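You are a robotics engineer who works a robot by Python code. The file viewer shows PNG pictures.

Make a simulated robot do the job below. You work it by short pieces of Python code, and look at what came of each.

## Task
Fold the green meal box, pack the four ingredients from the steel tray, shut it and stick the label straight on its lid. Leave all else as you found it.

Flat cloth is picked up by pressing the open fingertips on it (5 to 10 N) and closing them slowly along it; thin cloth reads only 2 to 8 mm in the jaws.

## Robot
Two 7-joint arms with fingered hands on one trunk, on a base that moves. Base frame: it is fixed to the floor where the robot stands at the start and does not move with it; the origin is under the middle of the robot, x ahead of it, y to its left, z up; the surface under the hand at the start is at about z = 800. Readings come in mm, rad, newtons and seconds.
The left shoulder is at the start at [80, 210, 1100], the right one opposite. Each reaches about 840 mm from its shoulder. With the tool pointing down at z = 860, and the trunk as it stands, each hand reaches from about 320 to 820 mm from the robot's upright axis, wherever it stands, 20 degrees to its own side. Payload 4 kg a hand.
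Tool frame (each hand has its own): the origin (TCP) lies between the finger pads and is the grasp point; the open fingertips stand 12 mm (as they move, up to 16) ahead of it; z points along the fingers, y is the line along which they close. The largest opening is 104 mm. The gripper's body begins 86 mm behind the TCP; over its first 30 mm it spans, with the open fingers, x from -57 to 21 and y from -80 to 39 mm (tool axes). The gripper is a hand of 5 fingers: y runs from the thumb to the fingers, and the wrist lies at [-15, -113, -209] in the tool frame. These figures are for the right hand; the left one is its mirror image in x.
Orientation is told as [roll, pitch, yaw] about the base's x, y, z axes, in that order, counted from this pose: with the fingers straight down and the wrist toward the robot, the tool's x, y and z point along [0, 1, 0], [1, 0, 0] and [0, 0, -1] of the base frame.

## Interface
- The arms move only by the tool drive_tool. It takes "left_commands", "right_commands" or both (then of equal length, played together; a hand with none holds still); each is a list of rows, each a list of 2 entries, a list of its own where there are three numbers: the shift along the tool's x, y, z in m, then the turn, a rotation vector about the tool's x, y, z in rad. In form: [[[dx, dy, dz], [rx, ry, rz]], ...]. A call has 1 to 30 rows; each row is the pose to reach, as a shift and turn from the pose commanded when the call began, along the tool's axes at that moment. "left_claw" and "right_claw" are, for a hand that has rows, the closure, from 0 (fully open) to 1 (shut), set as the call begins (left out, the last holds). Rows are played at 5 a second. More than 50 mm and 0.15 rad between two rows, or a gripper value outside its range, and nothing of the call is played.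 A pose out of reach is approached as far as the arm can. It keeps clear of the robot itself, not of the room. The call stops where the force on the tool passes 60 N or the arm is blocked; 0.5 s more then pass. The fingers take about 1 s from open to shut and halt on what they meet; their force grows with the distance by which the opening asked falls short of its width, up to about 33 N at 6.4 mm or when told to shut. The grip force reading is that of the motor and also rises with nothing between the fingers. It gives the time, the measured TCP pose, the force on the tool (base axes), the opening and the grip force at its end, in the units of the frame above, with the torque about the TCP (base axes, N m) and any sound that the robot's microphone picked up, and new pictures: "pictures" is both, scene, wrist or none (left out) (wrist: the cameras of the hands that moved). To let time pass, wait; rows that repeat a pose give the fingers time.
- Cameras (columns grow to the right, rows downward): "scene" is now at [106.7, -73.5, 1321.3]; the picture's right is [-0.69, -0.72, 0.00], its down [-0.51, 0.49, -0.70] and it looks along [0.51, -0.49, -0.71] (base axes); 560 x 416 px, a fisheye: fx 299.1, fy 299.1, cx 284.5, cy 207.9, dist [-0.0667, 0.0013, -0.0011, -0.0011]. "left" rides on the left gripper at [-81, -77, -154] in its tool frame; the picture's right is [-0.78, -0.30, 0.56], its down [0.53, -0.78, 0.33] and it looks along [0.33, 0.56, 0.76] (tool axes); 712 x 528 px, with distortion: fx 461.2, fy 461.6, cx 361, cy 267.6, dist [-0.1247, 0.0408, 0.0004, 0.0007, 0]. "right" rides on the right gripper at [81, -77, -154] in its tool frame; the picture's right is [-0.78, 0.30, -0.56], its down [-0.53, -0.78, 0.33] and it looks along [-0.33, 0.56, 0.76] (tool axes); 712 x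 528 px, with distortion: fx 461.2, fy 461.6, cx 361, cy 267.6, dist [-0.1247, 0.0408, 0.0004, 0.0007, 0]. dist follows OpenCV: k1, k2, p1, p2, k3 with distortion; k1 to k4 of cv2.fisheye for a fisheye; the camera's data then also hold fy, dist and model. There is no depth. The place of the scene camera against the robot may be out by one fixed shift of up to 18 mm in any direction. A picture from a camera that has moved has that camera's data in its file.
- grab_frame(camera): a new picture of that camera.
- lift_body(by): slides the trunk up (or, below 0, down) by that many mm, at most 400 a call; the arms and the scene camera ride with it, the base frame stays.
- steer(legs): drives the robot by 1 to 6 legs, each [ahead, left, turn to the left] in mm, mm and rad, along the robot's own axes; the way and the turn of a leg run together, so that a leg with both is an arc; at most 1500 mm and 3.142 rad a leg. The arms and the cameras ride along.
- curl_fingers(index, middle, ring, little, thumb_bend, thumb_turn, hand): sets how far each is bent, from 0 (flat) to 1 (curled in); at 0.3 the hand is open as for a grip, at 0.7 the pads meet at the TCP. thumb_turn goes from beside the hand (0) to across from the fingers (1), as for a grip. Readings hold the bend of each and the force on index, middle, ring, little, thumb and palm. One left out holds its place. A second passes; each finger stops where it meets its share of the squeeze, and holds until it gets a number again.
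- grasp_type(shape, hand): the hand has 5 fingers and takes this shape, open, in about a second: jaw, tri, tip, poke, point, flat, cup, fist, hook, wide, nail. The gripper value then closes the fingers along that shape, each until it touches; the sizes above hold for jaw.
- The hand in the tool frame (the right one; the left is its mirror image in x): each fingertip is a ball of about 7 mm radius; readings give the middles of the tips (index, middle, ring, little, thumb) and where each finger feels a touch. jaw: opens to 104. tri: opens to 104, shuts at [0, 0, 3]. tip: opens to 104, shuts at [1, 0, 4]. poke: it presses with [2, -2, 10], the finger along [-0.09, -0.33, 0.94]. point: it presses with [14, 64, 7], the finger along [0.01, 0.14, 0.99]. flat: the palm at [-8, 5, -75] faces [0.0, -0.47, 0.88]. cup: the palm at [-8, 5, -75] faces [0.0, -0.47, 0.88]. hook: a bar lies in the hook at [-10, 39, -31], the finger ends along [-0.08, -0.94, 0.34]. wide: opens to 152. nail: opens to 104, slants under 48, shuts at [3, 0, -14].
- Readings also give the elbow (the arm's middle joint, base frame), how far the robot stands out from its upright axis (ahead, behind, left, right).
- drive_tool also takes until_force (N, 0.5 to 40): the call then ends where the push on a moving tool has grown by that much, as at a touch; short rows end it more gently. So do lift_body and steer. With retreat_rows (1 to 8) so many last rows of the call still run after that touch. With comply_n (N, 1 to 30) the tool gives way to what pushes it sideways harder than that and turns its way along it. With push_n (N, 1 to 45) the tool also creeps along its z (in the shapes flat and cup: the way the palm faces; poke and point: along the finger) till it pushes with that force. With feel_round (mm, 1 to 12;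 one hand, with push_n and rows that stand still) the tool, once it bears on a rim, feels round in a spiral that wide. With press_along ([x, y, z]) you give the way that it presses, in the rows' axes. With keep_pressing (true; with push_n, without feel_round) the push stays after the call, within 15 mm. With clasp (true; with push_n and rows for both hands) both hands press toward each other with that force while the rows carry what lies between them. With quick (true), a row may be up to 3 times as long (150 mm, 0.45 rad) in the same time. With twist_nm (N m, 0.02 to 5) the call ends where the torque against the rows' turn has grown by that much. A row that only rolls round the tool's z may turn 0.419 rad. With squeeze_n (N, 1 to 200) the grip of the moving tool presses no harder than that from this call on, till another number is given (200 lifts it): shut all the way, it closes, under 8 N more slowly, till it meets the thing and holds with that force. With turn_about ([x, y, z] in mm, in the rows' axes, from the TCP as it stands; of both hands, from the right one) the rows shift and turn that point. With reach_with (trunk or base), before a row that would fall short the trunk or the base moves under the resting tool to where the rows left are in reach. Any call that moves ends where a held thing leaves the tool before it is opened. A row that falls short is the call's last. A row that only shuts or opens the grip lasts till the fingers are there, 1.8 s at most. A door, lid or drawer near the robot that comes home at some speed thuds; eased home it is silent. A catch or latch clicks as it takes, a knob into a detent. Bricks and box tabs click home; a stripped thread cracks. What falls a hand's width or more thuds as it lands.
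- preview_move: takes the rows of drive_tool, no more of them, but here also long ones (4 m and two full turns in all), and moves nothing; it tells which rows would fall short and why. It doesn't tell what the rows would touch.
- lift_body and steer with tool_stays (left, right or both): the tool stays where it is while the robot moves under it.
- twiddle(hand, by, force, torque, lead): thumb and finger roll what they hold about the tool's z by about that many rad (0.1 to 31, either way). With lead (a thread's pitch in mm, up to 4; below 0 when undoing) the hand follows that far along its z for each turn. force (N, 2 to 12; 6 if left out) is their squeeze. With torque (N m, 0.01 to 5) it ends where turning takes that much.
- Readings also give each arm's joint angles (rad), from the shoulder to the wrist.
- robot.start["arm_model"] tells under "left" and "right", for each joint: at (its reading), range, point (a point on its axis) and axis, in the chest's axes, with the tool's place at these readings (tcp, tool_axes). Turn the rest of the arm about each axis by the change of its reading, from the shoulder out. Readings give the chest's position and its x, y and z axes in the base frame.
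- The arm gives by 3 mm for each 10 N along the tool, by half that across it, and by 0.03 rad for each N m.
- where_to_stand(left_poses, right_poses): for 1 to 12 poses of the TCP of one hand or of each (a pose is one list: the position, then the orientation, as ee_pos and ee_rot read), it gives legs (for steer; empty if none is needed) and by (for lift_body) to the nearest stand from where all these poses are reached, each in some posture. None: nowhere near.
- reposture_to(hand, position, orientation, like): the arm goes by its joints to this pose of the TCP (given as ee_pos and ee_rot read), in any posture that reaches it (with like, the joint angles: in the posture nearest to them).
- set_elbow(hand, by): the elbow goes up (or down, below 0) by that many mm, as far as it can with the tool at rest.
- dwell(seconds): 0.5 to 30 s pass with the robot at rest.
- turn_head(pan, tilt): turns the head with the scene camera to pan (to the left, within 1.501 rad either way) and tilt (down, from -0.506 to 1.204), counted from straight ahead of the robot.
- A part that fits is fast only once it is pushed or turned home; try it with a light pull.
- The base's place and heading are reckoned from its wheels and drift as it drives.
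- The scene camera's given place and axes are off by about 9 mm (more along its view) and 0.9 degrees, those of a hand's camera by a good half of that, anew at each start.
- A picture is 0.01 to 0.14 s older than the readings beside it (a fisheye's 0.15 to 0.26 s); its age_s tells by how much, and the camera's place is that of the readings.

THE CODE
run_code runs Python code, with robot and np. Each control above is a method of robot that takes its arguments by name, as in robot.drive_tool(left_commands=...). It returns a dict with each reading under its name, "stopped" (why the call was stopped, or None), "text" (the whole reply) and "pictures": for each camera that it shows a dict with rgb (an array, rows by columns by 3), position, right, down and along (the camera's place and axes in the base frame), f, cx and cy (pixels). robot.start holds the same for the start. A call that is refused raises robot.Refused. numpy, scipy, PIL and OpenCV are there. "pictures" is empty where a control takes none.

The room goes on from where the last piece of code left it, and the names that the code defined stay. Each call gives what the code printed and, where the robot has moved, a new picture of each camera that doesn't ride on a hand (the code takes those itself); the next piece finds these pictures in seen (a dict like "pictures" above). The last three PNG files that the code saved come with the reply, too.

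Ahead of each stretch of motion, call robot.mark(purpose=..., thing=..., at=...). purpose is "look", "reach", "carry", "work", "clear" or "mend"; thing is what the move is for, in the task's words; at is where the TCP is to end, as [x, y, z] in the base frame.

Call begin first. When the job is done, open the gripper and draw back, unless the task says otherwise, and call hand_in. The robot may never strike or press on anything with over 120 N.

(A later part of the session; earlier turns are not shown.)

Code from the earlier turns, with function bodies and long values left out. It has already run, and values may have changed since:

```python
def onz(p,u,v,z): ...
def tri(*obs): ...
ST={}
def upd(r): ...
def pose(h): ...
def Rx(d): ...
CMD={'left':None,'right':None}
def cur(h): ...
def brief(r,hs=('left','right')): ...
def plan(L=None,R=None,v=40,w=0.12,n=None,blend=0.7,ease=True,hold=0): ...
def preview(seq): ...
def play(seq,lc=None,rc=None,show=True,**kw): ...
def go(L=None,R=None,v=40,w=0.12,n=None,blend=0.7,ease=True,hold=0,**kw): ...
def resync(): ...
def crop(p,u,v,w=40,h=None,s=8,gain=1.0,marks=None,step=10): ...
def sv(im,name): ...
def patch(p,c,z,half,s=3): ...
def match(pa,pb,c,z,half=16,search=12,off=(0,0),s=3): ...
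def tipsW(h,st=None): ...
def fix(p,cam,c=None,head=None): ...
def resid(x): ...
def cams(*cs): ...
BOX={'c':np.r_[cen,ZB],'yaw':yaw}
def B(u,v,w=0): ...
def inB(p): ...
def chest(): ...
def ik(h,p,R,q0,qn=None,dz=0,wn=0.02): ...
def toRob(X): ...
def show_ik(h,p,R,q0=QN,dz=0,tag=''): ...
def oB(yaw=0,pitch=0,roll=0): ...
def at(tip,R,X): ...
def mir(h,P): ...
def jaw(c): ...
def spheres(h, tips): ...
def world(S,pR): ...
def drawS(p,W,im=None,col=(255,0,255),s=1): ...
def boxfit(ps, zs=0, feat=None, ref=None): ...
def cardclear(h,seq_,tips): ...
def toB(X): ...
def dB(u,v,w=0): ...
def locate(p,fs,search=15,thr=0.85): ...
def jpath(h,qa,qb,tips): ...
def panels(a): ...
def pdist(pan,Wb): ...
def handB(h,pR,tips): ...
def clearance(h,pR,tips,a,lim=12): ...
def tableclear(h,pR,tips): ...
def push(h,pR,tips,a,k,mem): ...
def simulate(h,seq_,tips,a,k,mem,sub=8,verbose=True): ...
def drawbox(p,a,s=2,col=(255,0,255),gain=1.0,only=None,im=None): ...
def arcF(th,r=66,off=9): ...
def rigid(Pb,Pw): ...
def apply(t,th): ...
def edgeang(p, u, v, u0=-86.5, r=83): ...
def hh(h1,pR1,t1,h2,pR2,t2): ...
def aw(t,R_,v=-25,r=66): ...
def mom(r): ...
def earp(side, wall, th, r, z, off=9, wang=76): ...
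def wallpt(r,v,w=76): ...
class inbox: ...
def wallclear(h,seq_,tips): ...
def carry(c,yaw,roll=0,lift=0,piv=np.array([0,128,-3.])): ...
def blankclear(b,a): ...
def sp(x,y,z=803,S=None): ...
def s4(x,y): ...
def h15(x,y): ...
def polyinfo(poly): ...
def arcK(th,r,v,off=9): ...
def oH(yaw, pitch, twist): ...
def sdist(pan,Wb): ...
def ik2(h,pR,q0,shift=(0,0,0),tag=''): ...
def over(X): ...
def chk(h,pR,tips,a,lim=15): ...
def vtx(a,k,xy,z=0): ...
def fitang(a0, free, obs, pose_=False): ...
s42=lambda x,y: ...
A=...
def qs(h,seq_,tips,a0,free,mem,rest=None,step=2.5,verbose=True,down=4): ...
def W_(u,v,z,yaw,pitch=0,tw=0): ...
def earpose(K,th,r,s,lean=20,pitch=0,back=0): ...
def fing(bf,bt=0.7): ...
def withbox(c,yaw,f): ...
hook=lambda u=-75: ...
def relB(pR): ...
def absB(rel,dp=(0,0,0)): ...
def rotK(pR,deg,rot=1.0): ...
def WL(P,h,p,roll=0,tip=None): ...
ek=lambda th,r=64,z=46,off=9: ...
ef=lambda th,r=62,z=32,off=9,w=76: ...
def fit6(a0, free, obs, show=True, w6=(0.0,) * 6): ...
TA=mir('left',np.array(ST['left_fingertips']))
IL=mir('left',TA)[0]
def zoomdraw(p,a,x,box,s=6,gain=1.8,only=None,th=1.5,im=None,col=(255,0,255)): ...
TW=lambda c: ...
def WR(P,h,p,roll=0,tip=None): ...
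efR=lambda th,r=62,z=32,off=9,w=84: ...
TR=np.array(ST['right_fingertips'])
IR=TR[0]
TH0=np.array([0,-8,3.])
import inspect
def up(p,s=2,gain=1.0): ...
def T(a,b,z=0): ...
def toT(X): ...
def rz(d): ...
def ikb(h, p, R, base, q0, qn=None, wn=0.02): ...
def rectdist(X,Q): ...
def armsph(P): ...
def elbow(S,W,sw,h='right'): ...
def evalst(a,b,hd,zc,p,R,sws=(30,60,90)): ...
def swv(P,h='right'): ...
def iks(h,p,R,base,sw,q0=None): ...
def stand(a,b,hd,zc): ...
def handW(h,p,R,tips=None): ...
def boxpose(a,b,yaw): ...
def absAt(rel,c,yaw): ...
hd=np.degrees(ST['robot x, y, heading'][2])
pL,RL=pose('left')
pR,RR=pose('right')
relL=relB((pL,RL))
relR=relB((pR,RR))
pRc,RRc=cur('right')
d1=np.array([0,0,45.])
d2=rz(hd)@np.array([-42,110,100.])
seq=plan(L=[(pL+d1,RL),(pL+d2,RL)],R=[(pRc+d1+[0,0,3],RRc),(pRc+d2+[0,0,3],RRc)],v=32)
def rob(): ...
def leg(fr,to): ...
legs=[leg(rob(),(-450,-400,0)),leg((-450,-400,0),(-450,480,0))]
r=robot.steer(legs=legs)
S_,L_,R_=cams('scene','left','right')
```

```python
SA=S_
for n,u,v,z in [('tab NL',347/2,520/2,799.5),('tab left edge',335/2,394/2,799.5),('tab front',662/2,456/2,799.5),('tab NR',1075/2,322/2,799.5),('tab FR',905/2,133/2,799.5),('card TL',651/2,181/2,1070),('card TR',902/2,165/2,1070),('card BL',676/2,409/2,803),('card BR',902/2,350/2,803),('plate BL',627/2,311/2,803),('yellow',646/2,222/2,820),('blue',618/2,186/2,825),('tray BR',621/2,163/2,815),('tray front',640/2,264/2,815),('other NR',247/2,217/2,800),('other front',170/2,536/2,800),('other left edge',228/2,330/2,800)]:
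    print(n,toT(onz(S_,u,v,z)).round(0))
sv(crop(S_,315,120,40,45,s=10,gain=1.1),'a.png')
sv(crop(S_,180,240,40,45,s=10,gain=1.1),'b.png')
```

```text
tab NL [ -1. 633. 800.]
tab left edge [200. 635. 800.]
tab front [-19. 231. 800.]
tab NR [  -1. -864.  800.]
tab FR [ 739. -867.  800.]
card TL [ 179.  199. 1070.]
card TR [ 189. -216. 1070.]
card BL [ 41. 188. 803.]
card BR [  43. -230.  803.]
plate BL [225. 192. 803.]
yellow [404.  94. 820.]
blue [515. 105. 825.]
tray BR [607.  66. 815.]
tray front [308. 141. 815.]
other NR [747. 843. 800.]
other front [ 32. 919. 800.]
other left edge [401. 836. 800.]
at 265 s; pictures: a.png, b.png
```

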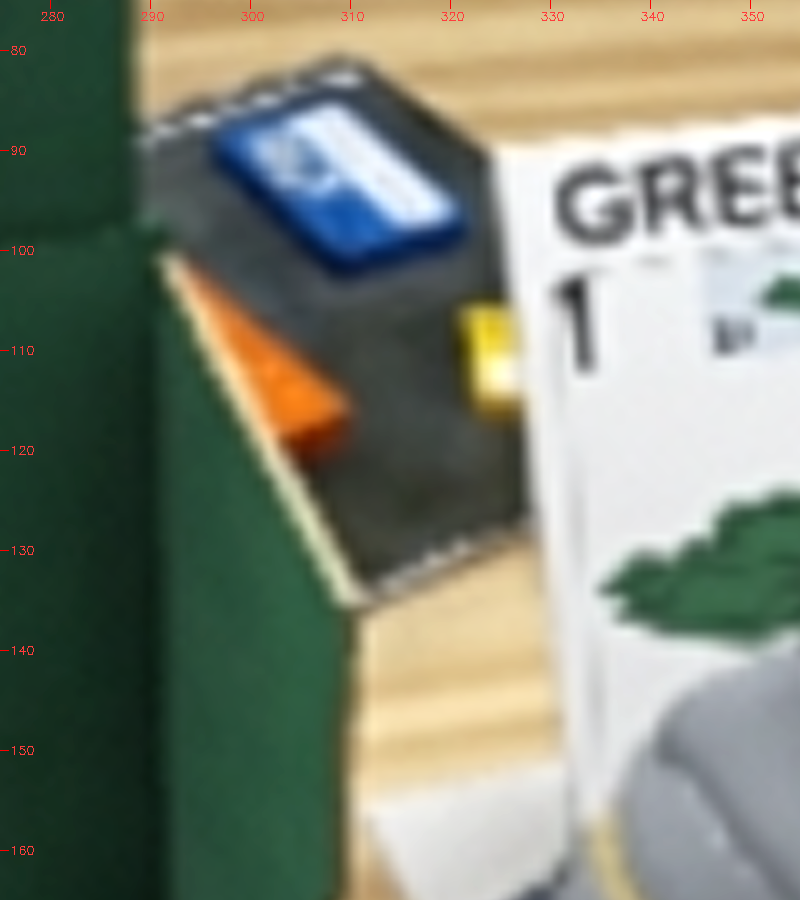

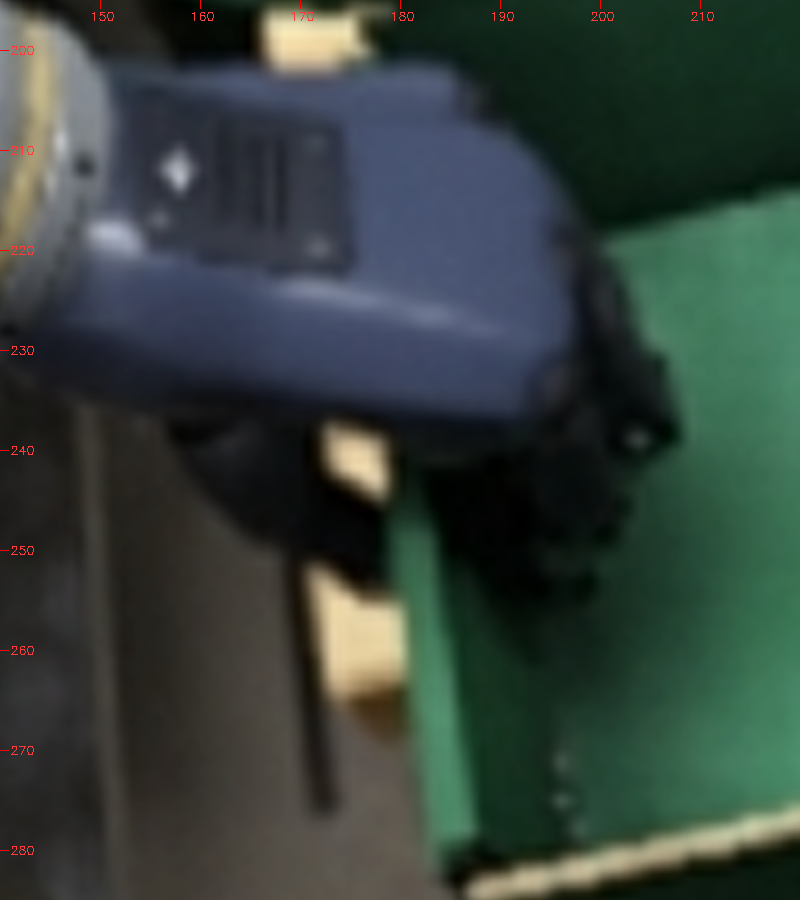

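```python
print(toT(onz(S_,173,265,799.5)).round(0),toT(onz(S_,166.5,199,799.5)).round(0))
def boxfromhands():
    pL,_=pose('left'); pR,_=pose('right')
    d=pL-pR; d0=relL[0]-relR[0]
    yw=np.degrees(np.arctan2(d[1],d[0])-np.arctan2(d0[1],d0[0]))
    c=(pL+pR)/2-rz(yw)@((relL[0]+relR[0])/2)
    return c,yw
c,yw=boxfromhands(); print(toT(c).round(1),yw+13.6)
r=robot.steer(legs=[leg(rob(),(-320,535,0))]); upd(r); resync(); brief(r)
c,yw=boxfromhands(); print(rob(),toT(c).round(1),yw+13.6)
S_,L_,R_=cams('scene','left','right')
sv(up(S_),'a.png'); sv(np.hstack([L_['rgb'],R_['rgb']]),'b.png')
```

```text
[-14. 636. 800.] [193. 638. 800.]
[-54.3 434.8 903.8] 0.35201700774967115
t 266.5 stopped None
  left p [674.1 583.6 925.5] rpy° [  -0.8    1.8 -104.1] F [0.6, -0.6, -1.5] T [0.01, 0.02, -0.07] open 4.0 ff [8.2, 3.4, 1.7, 0.2, 12.9, 0.0] elb [472.7, 746.8, 967.4]
  right p [607.5 338.6 922.5] rpy° [ 0.2  0.9 75.7] F [-0.4, 0.2, -1.6] T [-0.02, 0.07, 0.14] open 11.9 ff [1.6, 3.0, 1.2, 1.6, 7.0, 0.0] elb [334.7, 248.4, 983.3]
  | left_touch: [[-5.5, 3.8, 4.3], [10.6, 3.9, 3.9], [27.9, 3.1, 1.4], [42.7, 2.7, -11.8], [0.2, -5.1, 3.0]]
  | right_touch: [[5.7, 8.8, 4.2], [-11.0, 8.8, 2.8], [-27.9, 10.2, -0.4], [-43.8, 10.6, -11.9], [2.0, 1.3, 2.7]]
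[-323.35  536.2     0.25] [ 82.9 493.8 904. ] -0.1407481233838972
at 267 s; pictures: scene, a.png, b.png
```

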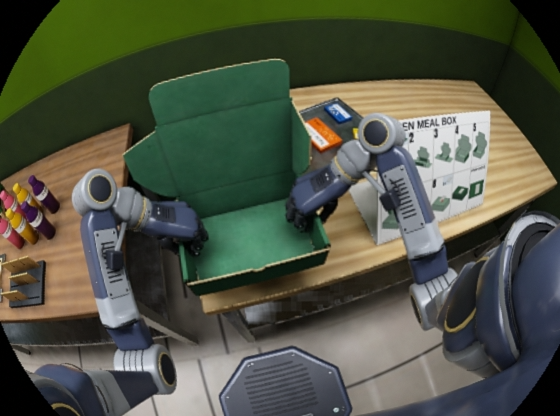

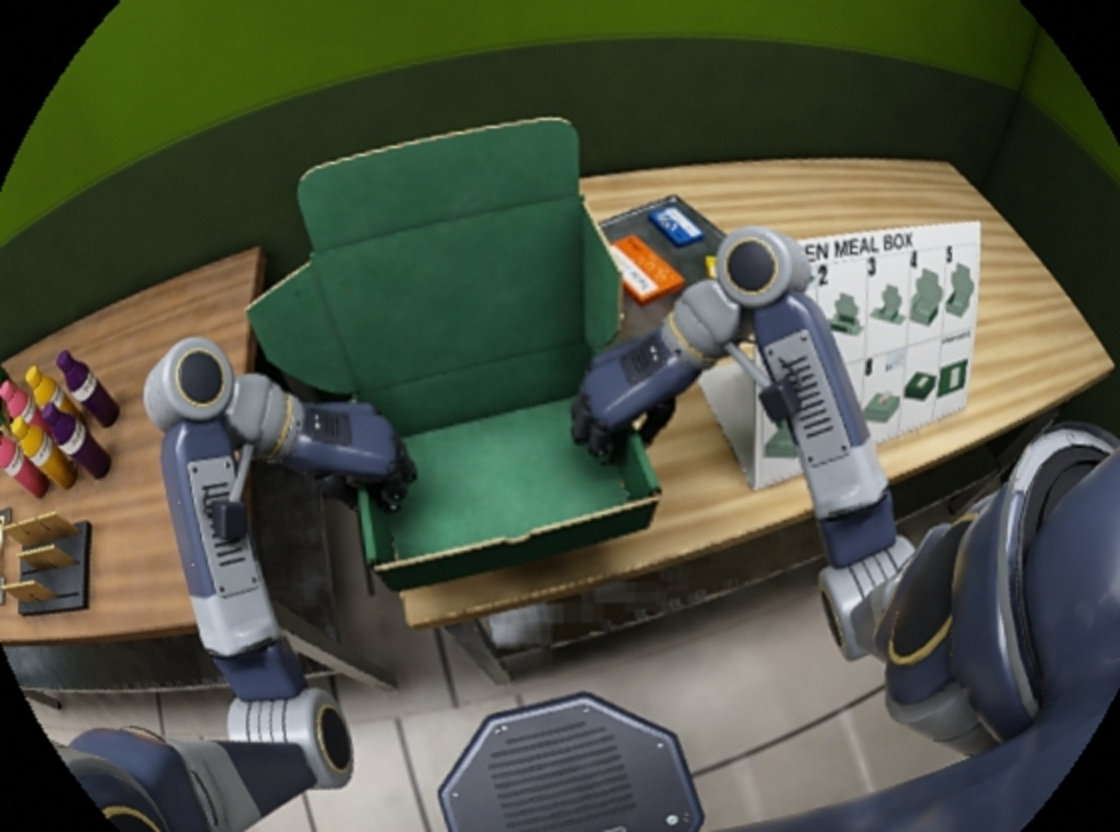

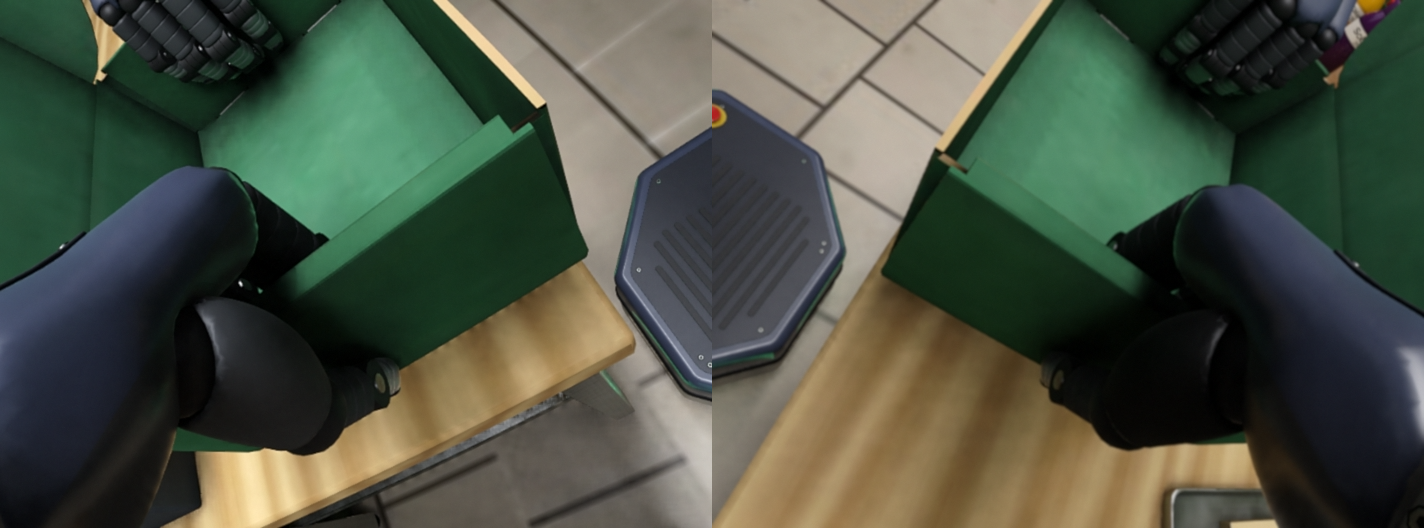

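```python
SB,LB,RB=S_,L_,R_
for n,u,v,z in [('tab NL',409/2,625/2,799.5),('tab front',810/2,510/2,799.5),('card TR',980/2,222/2,1070),('card BL',755/2,489/2,803),('card BR',967/2,408/2,803),('plate BL',699/2,373/2,803),('tray BR',675/2,195/2,815),('or 1',632/2,236/2,828),('or 2',685/2,280/2,828),('or 3',641/2,299/2,828)]:
    print(n,toT(onz(S_,u,v,z)).round(0))
for n,p,u,v,z in [('tab NL',L_,634,343,799.5),('tab left',L_,240,515,799.5),('tab front',L_,590,265,799.5),('tab front R',R_,882-712,262,799.5),('tab front R2',R_,728-712,520,799.5),('tray FL',R_,1165-712,489,815),('tray front',R_,1290-712,492,815),('disp',L_,203,505,800)]:
    print(n,toT(onz(p,u,v,z)).round(0))
X,res=tri((SA,902/2,165/2),(S_,980/2,222/2)); print('card TR tri',toT(X),res)
sv(crop(S_,340,125,45,40,s=10,gain=1.1),'a.png')
```

```text
tab NL [-14. 635. 800.]
tab front [-13. 131. 800.]
card TR [ 191. -216. 1070.]
card BL [ 36. 192. 803.]
card BR [  44. -235.  803.]
plate BL [224. 192. 803.]
tray BR [614.  64. 815.]
or 1 [500. 193. 828.]
or 2 [380. 151. 828.]
or 3 [357. 232. 828.]
tab NL [-10. 641. 800.]
tab left [294. 627. 800.]
tab front [-15. 591. 800.]
tab front R [ -7. 413. 800.]
tab front R2 [ -5. 260. 800.]
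tray FL [238. 362. 815.]
tray front [389. 407. 815.]
disp [333. 607. 800.]
card TR tri [ 197.55 -227.3  1063.9 ] [0.21627571017376637, 0.21627571017334693]
at 267 s; pictures: a.png
```

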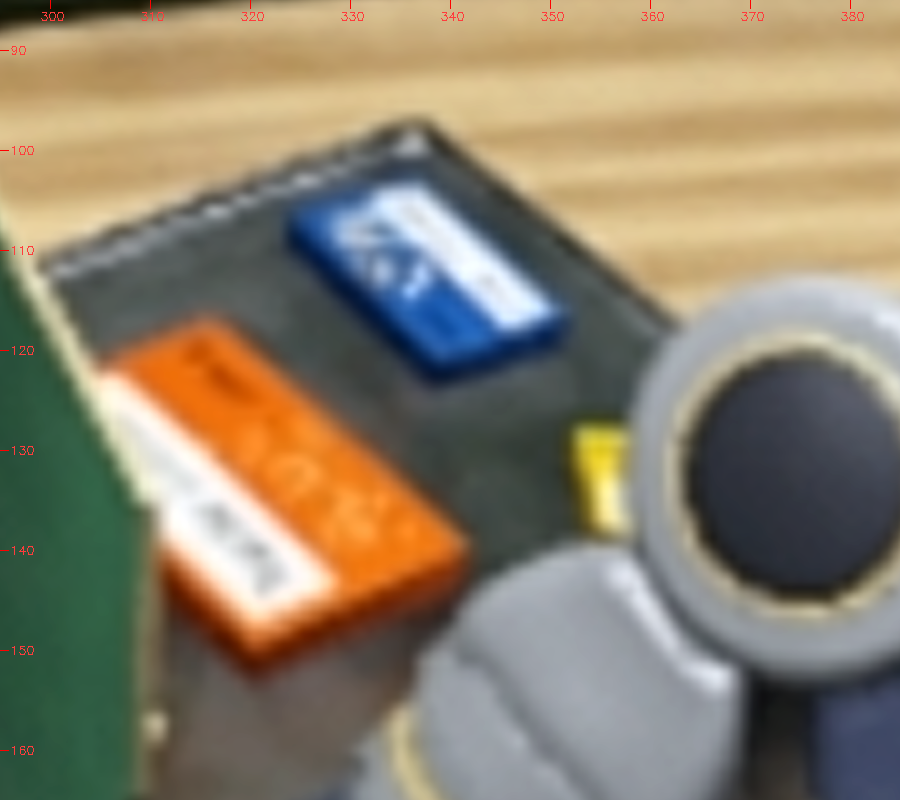

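```python
CARD=np.array([T(38,-235,803),T(36,192,803),T(188,194,1068),T(195,-225,1068)])
c,yw=boxfromhands()
d=T(102,493,803)-c
pL,RL=pose('left'); pR,RR=pose('right')
dL=d.copy(); dL[2]=822.5-pL[2]; dR_=d.copy(); dR_[2]=821.5-pR[2]
print(dL,dR_)
seq=plan(L=[(pL+dL+[0,0,22],RL),(pL+dL,RL)],R=[(pR+dR_+[0,0,22],RR),(pR+dR_,RR)],v=22)
r=play(seq)
c,yw=boxfromhands(); BOX['c']=np.array([c[0],c[1],803.]); BOX['yaw']=yw
print(toT(c).round(1),yw+13.6)
S_,L_,R_=cams('scene','left','right')
sv(drawbox(S_,A,2),'a.png'); sv(np.hstack([L_['rgb'],R_['rgb']]),'b.png')
```

```text
[  18.39   -5.24 -103.  ] [  18.39   -5.24 -101.  ]
t 268.2 stopped None
  left p [690.7 576.7 822.8] rpy° [  -0.7    1.8 -104.1] F [1.4, -0.4, 1.6] T [0.0, -0.01, -0.06] open 4.3 ff [8.5, 3.6, 1.3, 0.2, 13.7, 0.1] elb [452.4, 758.0, 962.5]
  right p [625.9 332.5 822.4] rpy° [ 0.1  0.7 75.7] F [-1.2, -0.1, 5.6] T [0.0, 0.01, 0.15] open 11.4 ff [1.6, 3.2, 1.5, 1.9, 8.5, 0.0] elb [322.9, 274.6, 973.0]
  | left_touch: [[-6.4, 4.2, 3.5], [11.0, 3.8, 2.6], [27.3, 2.5, 0.8], -, [-0.2, -5.9, 3.0]]
  | right_touch: [[6.3, 8.3, 3.8], [-10.7, 8.7, 3.0], [-28.7, 9.9, -0.8], [-44.3, 10.4, -12.1], [2.1, 0.0, 2.2]]
  | left joints allow a turn about the tool's z of: [2.443, -2.967]
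  | right joints allow a turn about the tool's z of: [3.142, -2.443]
[101.4 491.6 802.6] 0.20556974891255564
at 268 s; pictures: scene, a.png, b.png
```

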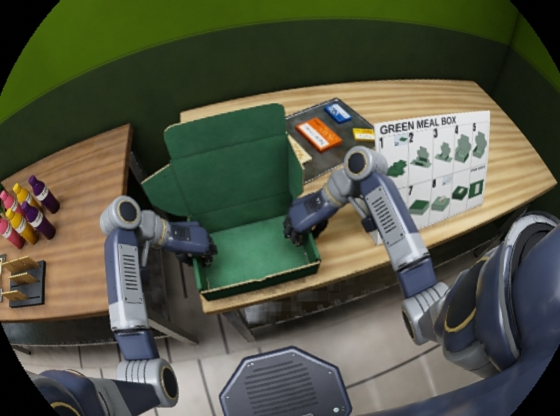

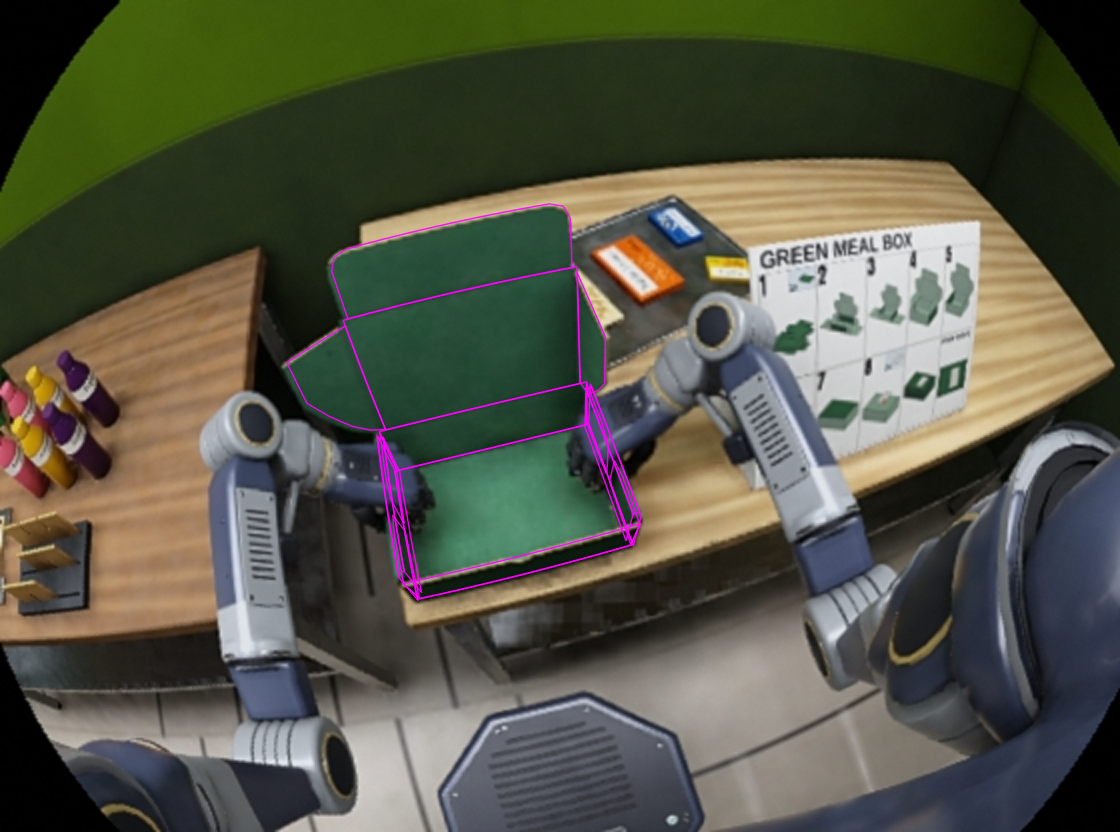

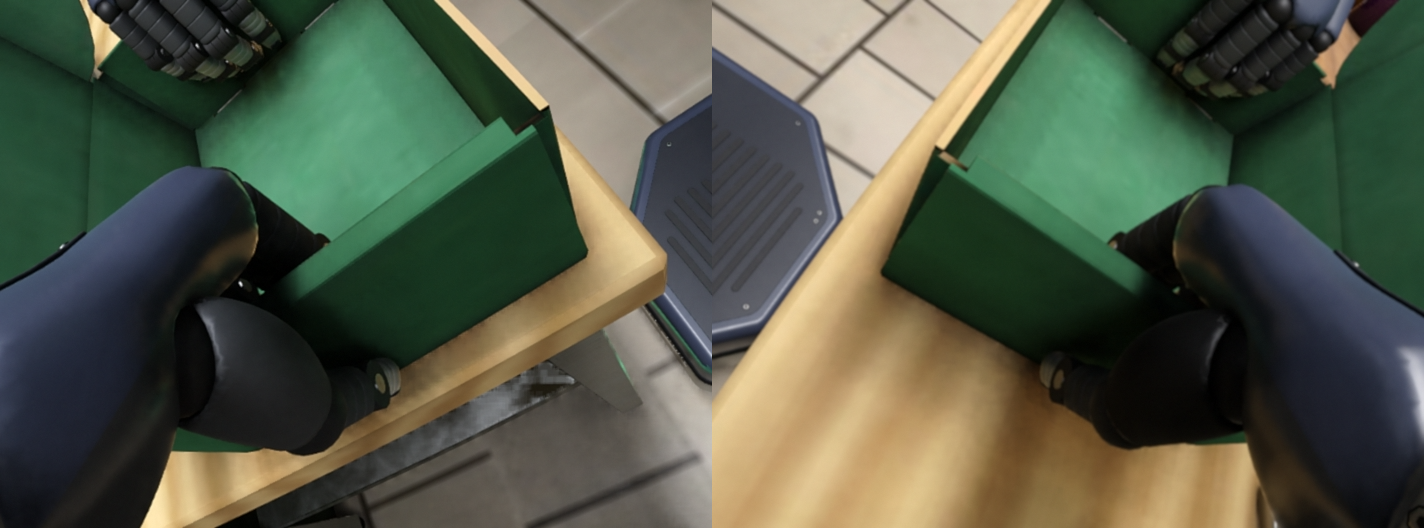

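```python
print('TA',TA,'\nTR',TR,'\nIL',IL,'IR',IR)
print(fing(0.17,0.7)); print(TW(0.5)); print(TH0)
pn=panels(A); print(type(pn), list(pn.keys()) if isinstance(pn,dict) else len(pn))
x=pn['lid'] if isinstance(pn,dict) else pn[0]; print(x)
for kk in ('lid','tuck','dL','dR'):
    print(kk,pn[kk][-1] if isinstance(pn[kk],(tuple,list)) else pn[kk])
import dis
c=qs.__code__; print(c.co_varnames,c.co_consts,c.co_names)
w=WL((70,194,167),-42,26); print(toB(w[0]),w[1])
print(type(seq),{k:(type(v),len(v)) for k,v in seq.items()}, seq['left'][0])
```

```text
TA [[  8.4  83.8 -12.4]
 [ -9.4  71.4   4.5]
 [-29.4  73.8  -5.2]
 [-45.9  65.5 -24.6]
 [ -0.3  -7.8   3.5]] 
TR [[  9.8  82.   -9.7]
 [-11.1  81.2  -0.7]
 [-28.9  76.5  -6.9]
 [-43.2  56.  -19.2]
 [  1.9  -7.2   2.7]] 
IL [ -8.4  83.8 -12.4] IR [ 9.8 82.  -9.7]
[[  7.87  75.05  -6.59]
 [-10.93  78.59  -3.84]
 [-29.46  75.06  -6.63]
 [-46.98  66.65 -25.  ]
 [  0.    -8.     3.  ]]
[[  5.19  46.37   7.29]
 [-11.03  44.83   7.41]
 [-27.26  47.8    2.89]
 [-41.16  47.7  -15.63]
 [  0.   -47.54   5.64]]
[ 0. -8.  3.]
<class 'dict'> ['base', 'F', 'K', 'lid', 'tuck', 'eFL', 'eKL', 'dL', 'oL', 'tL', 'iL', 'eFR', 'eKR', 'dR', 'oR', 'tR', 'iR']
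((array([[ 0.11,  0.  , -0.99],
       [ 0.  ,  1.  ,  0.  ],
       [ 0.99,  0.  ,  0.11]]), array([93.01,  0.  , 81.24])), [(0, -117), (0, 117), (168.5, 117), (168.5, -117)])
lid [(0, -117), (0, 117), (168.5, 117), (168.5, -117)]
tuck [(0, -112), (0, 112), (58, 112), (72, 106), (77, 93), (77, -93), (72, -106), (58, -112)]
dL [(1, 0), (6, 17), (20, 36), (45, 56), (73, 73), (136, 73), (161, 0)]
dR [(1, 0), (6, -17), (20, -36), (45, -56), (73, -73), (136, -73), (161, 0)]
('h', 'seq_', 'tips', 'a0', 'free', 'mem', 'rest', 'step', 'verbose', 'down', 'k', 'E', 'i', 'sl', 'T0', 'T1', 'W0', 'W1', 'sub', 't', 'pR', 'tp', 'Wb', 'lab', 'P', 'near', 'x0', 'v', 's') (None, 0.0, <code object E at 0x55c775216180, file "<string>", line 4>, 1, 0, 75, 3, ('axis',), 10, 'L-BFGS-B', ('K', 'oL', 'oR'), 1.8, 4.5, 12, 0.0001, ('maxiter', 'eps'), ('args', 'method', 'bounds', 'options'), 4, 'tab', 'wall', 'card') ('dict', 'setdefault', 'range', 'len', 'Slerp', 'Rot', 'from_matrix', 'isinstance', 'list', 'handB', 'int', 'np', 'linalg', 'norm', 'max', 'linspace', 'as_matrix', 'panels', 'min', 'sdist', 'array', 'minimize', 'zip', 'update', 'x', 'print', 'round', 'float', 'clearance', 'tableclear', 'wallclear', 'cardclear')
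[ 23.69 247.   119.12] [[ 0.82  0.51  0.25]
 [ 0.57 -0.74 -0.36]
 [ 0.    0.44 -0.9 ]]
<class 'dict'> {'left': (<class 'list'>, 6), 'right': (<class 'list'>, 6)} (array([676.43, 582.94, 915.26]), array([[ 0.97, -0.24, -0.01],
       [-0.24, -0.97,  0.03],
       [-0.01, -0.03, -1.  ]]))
at 268 s; pictures: none, as the robot has not moved
```

```python
A.setdefault('dL',0); A.setdefault('tuck',0)
TWo=TW(0.45); Iw=TWo[0]*[-1,1,1]
print(TWo)
def WLw(P,h,p): return WL(P,h,p,tip=Iw)
p0=pose('left')
wps=[(p0[0]+[0,0,6],p0[1]),(B(-2,134,80),oB(-90,8)),WLw((20,150,135),-90,25),WLw((60,205,170),-92,36),WLw((112,214,178),-95,40),WLw((120,180,180),-95,40),WLw((98,172,179),-88,40),WLw((70,163,177),-75,40),WLw((50,132,175),-58,40),WLw((48,104,175),-47,40),WLw((58,84,176),-42,40)]
sq=plan(L=wps,v=30)
print(len(sq['left']))
out=qs('left',[p0]+sq['left'],TWo,dict(A),['dL','lid','K'],{'dL':0,'lid':0,'K':100})
print(out)
```

```text
[[  5.37  50.19   6.28]
 [-11.02  49.     6.63]
 [-27.45  51.52   2.22]
 [-41.6   50.66 -16.53]
 [  0.   -51.31   4.79]]
19
1 {'dL': 0, 'lid': -1, 'K': 73} {'eKL': (0.7, 'palm'), 'tL': (2.8, 'palm'), 'iL': (2.8, 'palm')} tab 23.5 wall 1678 card 351.4
2 {'dL': 0, 'lid': -3, 'K': 46} {} tab 49.7 wall 1685 card 358.3
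3 {'dL': 0, 'lid': -3, 'K': 21} {} tab 67.3 wall 1701 card 374.3
4 {'dL': 0, 'lid': -4, 'K': -6} {} tab 77.3 wall 1727 card 400.5
5 {'dL': 0, 'lid': -4, 'K': -7} {} tab 86.6 wall 1754 card 427.2
6 {'dL': 0, 'lid': -4, 'K': -7} {} tab 94.9 wall 1778 card 451.3
7 {'dL': 0, 'lid': -4, 'K': -7} {} tab 102.5 wall 1801 card 474.4
8 {'dL': 0, 'lid': -4, 'K': -7} {} tab 107.5 wall 1817 card 490.2
9 {'dL': 0, 'lid': -4, 'K': -7} {} tab 109.3 wall 1822 card 494.7
10 {'dL': 0, 'lid': -4, 'K': -7} {} tab 110.8 wall 1810 card 482.4
11 {'dL': 0, 'lid': -4, 'K': -7} {} tab 111.4 wall 1791 card 463.9
12 {'dL': 0, 'lid': -4, 'K': -7} {} tab 110.6 wall 1782 card 455.5
13 {'dL': 0, 'lid': -4, 'K': -7} {} tab 109.5 wall 1777 card 450.3
14 {'dL': 0, 'lid': -4, 'K': -7} {} tab 108.6 wall 1769 card 442.1
15 {'dL': 0, 'lid': -4, 'K': -7} {} tab 107.8 wall 1757 card 429.9
16 {'dL': 0, 'lid': -4, 'K': -7} {} tab 107.1 wall 1744 card 416.9
17 {'dL': 0, 'lid': -4, 'K': -7} {} tab 106.9 wall 1728 card 400.9
18 {'dL': 0, 'lid': -4, 'K': -7} {} tab 107.3 wall 1708 card 381.0
19 {'dL': 0, 'lid': -4, 'K': -7} {} tab 107.9 wall 1695 card 368.7
{'F': 84, 'eFR': 90, 'dR': 86, 'K': np.float64(-7.327402937607017), 'lid': np.float64(-3.512613064616395), 'eKR': 90, 'eKL': 90, 'eFL': 90, 'oL': 90, 'tL': 90, 'iL': 90, 'oR': 90, 'tR': 90, 'iR': 90, 'dL': np.float64(-0.3521266224807727), 'tuck': 0}
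at 268 s; pictures: none, as the robot has not moved
```

```python
out=qs('left',[p0]+sq['left'],TWo,dict(A),['dL','lid'],{'dL':0,'lid':0},rest={'lid':-2})
```

```text
1 {'dL': 0, 'lid': -3} {'tL': (2.8, 'palm'), 'iL': (2.8, 'palm')} tab 23.5 wall 1678 card 351.4
2 {'dL': 0, 'lid': -3} {} tab 49.7 wall 1685 card 358.3
3 {'dL': 0, 'lid': -3} {} tab 67.3 wall 1701 card 374.3
4 {'dL': 0, 'lid': -3} {} tab 77.3 wall 1727 card 400.5
5 {'dL': 0, 'lid': -3} {} tab 86.6 wall 1754 card 427.2
6 {'dL': 0, 'lid': -3} {} tab 94.9 wall 1778 card 451.3
7 {'dL': 0, 'lid': -3} {} tab 102.5 wall 1801 card 474.4
8 {'dL': 0, 'lid': -3} {} tab 107.5 wall 1817 card 490.2
9 {'dL': 0, 'lid': -3} {} tab 109.3 wall 1822 card 494.7
10 {'dL': 0, 'lid': -3} {'dL': (3.1, 'I1.0')} tab 110.8 wall 1810 card 482.4
11 {'dL': 1, 'lid': 0} {'dL': (-0.0, 'I0.7')} tab 111.4 wall 1791 card 463.9
12 {'dL': 3, 'lid': 8} {'dL': (-0.0, 'I0.6')} tab 110.6 wall 1782 card 455.5
13 {'dL': 4, 'lid': 16} {'dL': (-0.1, 'I1.0')} tab 109.5 wall 1777 card 450.3
14 {'dL': 4, 'lid': 23} {'dL': (-0.1, 'I1.0')} tab 108.6 wall 1769 card 442.1
15 {'dL': 7, 'lid': 28} {'dL': (-0.1, 'I0.1')} tab 107.8 wall 1757 card 429.9
16 {'dL': 8, 'lid': 35} {'dL': (-0.2, 'I0.0')} tab 107.1 wall 1744 card 416.9
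17 {'dL': 7, 'lid': 41} {'dL': (-0.3, 'palm')} tab 106.9 wall 1728 card 400.9
18 {'dL': 4, 'lid': 46} {'dL': (-0.2, 'palm')} tab 107.3 wall 1708 card 381.0
19 {'dL': 4, 'lid': 49} {'dL': (-0.2, 'palm')} tab 107.9 wall 1695 card 368.7
at 268 s; pictures: none, as the robot has not moved
```

```python
def flapseq(tips,P):
    I=tips[0]*[-1,1,1]
    return [WL(p[:3],p[3],p[4],tip=I) for p in P]
A2=dict(A); A2['K']=91; A2['lid']=-2
P=[(118,205,156,-108,42),(112,182,156,-108,42),(84,182,156,-100,42),(58,172,158,-88,42),(38,152,163,-72,42),(28,124,170,-56,42),(32,98,175,-46,42),(44,80,177,-42,42)]
for c_ in (0.55,0.7):
    tp=TW(c_); w=flapseq(tp,P)
    print('claw',c_)
    out=qs('left',w,tp,dict(A2),['dL','lid'],{'dL':0,'lid':0},rest={'lid':-2})
```

```text
claw 0.55
1 {'dL': 0, 'lid': -2} {} tab 95.6 wall 1786 card 459.1
2 {'dL': 2, 'lid': 4} {'dL': (-0.0, 'I1.0')} tab 95.6 wall 1790 card 463.4
3 {'dL': 6, 'lid': 20} {'dL': (-0.1, 'I1.0')} tab 97.6 wall 1783 card 456.7
4 {'dL': 5, 'lid': 32} {'dL': (-0.2, 'I1.0')} tab 102.6 wall 1763 card 436.6
5 {'dL': 1, 'lid': 36} {'lid': (2.3, 'I1.0'), 'dL': (-0.2, 'I1.0')} tab 109.6 wall 1735 card 408.6
6 {'dL': 3, 'lid': 39} {'dL': (-0.2, 'palm')} tab 114.6 wall 1709 card 382.6
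7 {'dL': 2, 'lid': 41} {'lid': (2.8, 'palm'), 'dL': (-0.5, 'palm')} tab 116.6 wall 1691 card 364.7
claw 0.7
1 {'dL': 0, 'lid': -2} {} tab 111.2 wall 1787 card 459.4
2 {'dL': 2, 'lid': 4} {'dL': (-0.0, 'I1.0')} tab 111.2 wall 1791 card 463.7
3 {'dL': 6, 'lid': 20} {'dL': (-0.1, 'I1.0')} tab 113.2 wall 1783 card 456.7
4 {'dL': 5, 'lid': 32} {'dL': (-0.2, 'I1.0')} tab 118.2 wall 1763 card 436.6
5 {'dL': 1, 'lid': 36} {'lid': (2.3, 'I1.0'), 'dL': (-0.2, 'I1.0')} tab 125.2 wall 1735 card 408.6
6 {'dL': 2, 'lid': 35} {'lid': (3.0, 'I1.0'), 'dL': (-0.2, 'I0.0')} tab 130.2 wall 1709 card 382.6
7 {'dL': 0, 'lid': 38} {'lid': (-0.1, 'palm'), 'tuck': (2.3, 'palm'), 'dL': (-0.1, 'palm')} tab 132.2 wall 1691 card 364.7
at 268 s; pictures: none, as the robot has not moved
```

```python
E_=qs.__code__.co_consts[2]; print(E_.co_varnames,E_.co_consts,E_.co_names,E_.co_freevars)
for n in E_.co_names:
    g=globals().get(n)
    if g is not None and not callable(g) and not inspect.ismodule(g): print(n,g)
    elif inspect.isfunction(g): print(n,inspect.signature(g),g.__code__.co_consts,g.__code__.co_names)
dis.dis(E_)
```

```text
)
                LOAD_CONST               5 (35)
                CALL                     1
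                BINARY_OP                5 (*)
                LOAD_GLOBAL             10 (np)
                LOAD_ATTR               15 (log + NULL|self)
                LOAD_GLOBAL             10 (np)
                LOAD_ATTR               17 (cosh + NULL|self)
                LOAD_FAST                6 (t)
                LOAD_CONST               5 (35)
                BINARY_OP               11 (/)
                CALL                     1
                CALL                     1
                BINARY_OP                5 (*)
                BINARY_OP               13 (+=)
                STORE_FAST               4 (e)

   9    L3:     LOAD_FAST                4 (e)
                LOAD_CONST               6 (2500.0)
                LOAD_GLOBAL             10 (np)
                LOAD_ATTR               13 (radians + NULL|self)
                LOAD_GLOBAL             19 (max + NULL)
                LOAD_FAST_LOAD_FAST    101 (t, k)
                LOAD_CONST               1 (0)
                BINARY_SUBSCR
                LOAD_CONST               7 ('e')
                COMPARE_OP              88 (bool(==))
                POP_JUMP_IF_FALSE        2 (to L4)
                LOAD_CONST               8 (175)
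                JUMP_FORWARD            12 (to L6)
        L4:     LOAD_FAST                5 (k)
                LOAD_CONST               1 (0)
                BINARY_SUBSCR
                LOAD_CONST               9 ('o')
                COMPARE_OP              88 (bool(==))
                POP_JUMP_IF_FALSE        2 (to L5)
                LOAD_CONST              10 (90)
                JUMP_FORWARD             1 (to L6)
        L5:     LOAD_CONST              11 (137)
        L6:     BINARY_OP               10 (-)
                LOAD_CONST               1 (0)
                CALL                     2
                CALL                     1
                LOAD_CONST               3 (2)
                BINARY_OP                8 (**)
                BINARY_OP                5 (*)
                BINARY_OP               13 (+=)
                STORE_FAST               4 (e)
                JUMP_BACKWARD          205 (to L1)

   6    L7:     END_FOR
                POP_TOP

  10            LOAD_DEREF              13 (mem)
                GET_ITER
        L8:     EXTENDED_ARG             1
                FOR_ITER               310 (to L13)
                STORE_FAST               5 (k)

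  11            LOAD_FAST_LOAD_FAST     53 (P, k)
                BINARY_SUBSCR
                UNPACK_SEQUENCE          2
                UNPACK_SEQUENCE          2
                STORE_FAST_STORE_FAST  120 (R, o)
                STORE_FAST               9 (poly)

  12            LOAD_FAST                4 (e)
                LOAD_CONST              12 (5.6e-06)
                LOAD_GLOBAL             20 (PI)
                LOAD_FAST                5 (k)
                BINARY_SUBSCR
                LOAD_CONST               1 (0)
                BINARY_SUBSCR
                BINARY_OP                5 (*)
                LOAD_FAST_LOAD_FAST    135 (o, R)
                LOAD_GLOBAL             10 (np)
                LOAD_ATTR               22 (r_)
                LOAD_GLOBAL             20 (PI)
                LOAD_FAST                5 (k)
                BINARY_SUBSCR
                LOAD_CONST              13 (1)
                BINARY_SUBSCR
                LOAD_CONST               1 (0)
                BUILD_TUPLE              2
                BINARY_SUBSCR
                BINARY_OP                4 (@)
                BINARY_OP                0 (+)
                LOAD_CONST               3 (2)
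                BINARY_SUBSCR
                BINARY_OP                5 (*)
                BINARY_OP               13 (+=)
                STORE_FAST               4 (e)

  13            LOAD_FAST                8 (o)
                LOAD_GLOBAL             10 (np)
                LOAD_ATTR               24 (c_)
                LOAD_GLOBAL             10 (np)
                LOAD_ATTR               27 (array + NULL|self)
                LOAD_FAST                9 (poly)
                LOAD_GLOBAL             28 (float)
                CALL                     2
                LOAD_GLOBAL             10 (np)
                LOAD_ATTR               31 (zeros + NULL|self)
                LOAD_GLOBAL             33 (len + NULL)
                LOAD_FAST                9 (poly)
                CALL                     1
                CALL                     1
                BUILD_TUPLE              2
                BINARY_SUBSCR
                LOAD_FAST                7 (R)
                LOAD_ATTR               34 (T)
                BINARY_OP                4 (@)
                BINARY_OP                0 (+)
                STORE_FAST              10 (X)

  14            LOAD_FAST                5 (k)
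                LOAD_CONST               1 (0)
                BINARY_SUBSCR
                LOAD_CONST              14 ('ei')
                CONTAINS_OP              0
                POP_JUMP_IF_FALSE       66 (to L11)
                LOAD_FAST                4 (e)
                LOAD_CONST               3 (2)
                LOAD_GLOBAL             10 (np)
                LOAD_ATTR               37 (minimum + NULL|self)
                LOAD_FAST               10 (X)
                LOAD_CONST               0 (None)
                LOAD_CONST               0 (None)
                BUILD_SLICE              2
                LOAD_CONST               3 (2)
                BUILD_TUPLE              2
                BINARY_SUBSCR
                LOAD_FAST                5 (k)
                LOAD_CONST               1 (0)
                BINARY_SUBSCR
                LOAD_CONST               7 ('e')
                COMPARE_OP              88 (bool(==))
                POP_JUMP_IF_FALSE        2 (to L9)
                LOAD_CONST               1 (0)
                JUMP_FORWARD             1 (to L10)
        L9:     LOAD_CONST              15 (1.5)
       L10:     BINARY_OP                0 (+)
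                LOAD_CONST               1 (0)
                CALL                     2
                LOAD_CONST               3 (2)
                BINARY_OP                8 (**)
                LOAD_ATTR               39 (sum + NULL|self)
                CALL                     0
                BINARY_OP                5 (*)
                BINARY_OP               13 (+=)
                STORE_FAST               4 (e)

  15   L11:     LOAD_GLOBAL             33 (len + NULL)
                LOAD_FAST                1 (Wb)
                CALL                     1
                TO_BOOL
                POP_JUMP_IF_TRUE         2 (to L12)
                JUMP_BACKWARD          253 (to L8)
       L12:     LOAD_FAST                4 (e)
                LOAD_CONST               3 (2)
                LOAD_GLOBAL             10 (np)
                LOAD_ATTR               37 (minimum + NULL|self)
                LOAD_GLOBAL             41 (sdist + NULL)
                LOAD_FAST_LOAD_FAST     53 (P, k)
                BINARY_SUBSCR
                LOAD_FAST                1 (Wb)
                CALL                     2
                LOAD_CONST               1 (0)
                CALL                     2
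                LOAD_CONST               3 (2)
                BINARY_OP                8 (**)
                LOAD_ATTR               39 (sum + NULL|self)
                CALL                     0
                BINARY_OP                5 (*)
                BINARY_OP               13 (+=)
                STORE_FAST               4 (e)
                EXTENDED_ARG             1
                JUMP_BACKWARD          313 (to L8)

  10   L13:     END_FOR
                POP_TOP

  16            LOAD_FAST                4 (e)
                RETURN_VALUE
at 268 s; pictures: none, as the robot has not moved
```

```python
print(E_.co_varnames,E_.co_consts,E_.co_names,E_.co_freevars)
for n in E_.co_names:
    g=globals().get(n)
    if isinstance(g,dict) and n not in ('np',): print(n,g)
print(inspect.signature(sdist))
import io,contextlib
b=io.StringIO()
with contextlib.redirect_stdout(b): dis.dis(E_)
print(' '.join(l.split()[-1] for l in b.getvalue().split('\n')[:110] if l.strip()))
```

```text
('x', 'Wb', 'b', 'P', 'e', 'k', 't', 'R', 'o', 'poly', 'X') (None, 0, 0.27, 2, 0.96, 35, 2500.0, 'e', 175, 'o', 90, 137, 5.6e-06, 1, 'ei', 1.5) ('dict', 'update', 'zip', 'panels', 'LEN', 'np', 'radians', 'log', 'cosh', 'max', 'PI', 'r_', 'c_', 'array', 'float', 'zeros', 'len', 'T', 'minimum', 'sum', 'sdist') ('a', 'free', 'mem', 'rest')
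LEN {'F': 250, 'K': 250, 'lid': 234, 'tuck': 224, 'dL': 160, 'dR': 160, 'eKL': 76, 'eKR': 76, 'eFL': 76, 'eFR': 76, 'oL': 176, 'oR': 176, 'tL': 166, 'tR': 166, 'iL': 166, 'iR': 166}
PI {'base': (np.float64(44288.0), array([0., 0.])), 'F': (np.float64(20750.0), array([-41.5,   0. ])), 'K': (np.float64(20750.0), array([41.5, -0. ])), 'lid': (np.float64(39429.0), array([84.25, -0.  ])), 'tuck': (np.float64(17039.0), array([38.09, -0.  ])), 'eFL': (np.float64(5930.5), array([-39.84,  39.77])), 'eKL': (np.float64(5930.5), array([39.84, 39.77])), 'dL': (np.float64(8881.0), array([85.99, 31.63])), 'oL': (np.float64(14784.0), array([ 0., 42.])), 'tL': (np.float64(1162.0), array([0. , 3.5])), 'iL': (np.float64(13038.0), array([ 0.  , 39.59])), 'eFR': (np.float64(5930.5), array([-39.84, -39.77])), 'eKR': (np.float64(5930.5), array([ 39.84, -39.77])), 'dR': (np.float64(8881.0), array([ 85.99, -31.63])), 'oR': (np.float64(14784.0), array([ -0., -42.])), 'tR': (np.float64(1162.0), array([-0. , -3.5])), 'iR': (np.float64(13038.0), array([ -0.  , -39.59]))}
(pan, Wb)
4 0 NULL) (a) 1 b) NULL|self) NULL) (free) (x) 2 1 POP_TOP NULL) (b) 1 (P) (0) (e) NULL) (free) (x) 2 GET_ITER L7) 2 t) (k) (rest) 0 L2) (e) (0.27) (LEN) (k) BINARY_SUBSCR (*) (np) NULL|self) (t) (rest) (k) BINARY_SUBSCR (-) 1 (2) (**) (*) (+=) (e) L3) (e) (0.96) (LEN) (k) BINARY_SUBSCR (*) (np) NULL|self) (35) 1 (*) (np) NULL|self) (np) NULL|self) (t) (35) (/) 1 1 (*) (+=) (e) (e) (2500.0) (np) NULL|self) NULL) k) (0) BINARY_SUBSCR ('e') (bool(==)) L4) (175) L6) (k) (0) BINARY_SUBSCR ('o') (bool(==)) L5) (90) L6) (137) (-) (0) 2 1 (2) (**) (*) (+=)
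at 268 s; pictures: none, as the robot has not moved
```

```python
for c_ in (0.55,):
    tp=TW(c_); w=flapseq(tp,P)
    print('claw',c_)
    out=qs('left',w,tp,dict(A2),['dL','lid'],{'dL':0,'lid':0},rest={})
P2=[(118,208,152,-108,42),(108,184,152,-108,42),(78,180,152,-100,42),(50,168,152,-88,42),(30,146,156,-72,42),(22,120,164,-56,42),(28,96,172,-46,42),(42,78,176,-42,42)]
w=flapseq(tp,P2); out=qs('left',w,tp,dict(A2),['dL','lid'],{'dL':0,'lid':0},rest={})
```

```text
claw 0.55
1 {'dL': 0, 'lid': 0} {} tab 95.6 wall 1786 card 459.1
2 {'dL': 4, 'lid': 3} {'dL': (-0.1, 'I1.0')} tab 95.6 wall 1790 card 463.4
3 {'dL': 14, 'lid': 15} {'dL': (-0.3, 'I1.0')} tab 97.6 wall 1783 card 456.7
4 {'dL': 13, 'lid': 29} {'dL': (-0.4, 'I1.0')} tab 102.6 wall 1763 card 436.6
5 {'dL': 3, 'lid': 36} {'lid': (2.0, 'I1.0'), 'dL': (-0.4, 'I1.0')} tab 109.6 wall 1735 card 408.6
6 {'dL': 6, 'lid': 38} {'dL': (-0.4, 'I0.0')} tab 114.6 wall 1709 card 382.6
7 {'dL': 4, 'lid': 41} {'lid': (1.9, 'palm'), 'dL': (-0.7, 'palm')} tab 116.6 wall 1691 card 364.7
1 {'dL': 0, 'lid': 0} {} tab 91.6 wall 1788 card 461.1
2 {'dL': 7, 'lid': 6} {'dL': (-0.1, 'I1.0')} tab 91.6 wall 1788 card 461.4
3 {'dL': 18, 'lid': 20} {'dL': (-0.4, 'I1.0')} tab 91.6 wall 1779 card 452.7
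4 {'dL': 12, 'lid': 37} {'dL': (-0.4, 'I1.0')} tab 95.6 wall 1757 card 430.6
5 {'dL': 1, 'lid': 41} {'lid': (0.1, 'I1.0'), 'dL': (-0.4, 'I1.0')} tab 103.6 wall 1731 card 404.5
6 {'dL': 6, 'lid': 40} {'dL': (-0.5, 'palm')} tab 111.6 wall 1707 card 380.6
7 {'dL': 3, 'lid': 42} {'lid': (1.0, 'palm'), 'dL': (-0.7, 'palm')} tab 115.6 wall 1689 card 362.6
at 268 s; pictures: none, as the robot has not moved
```

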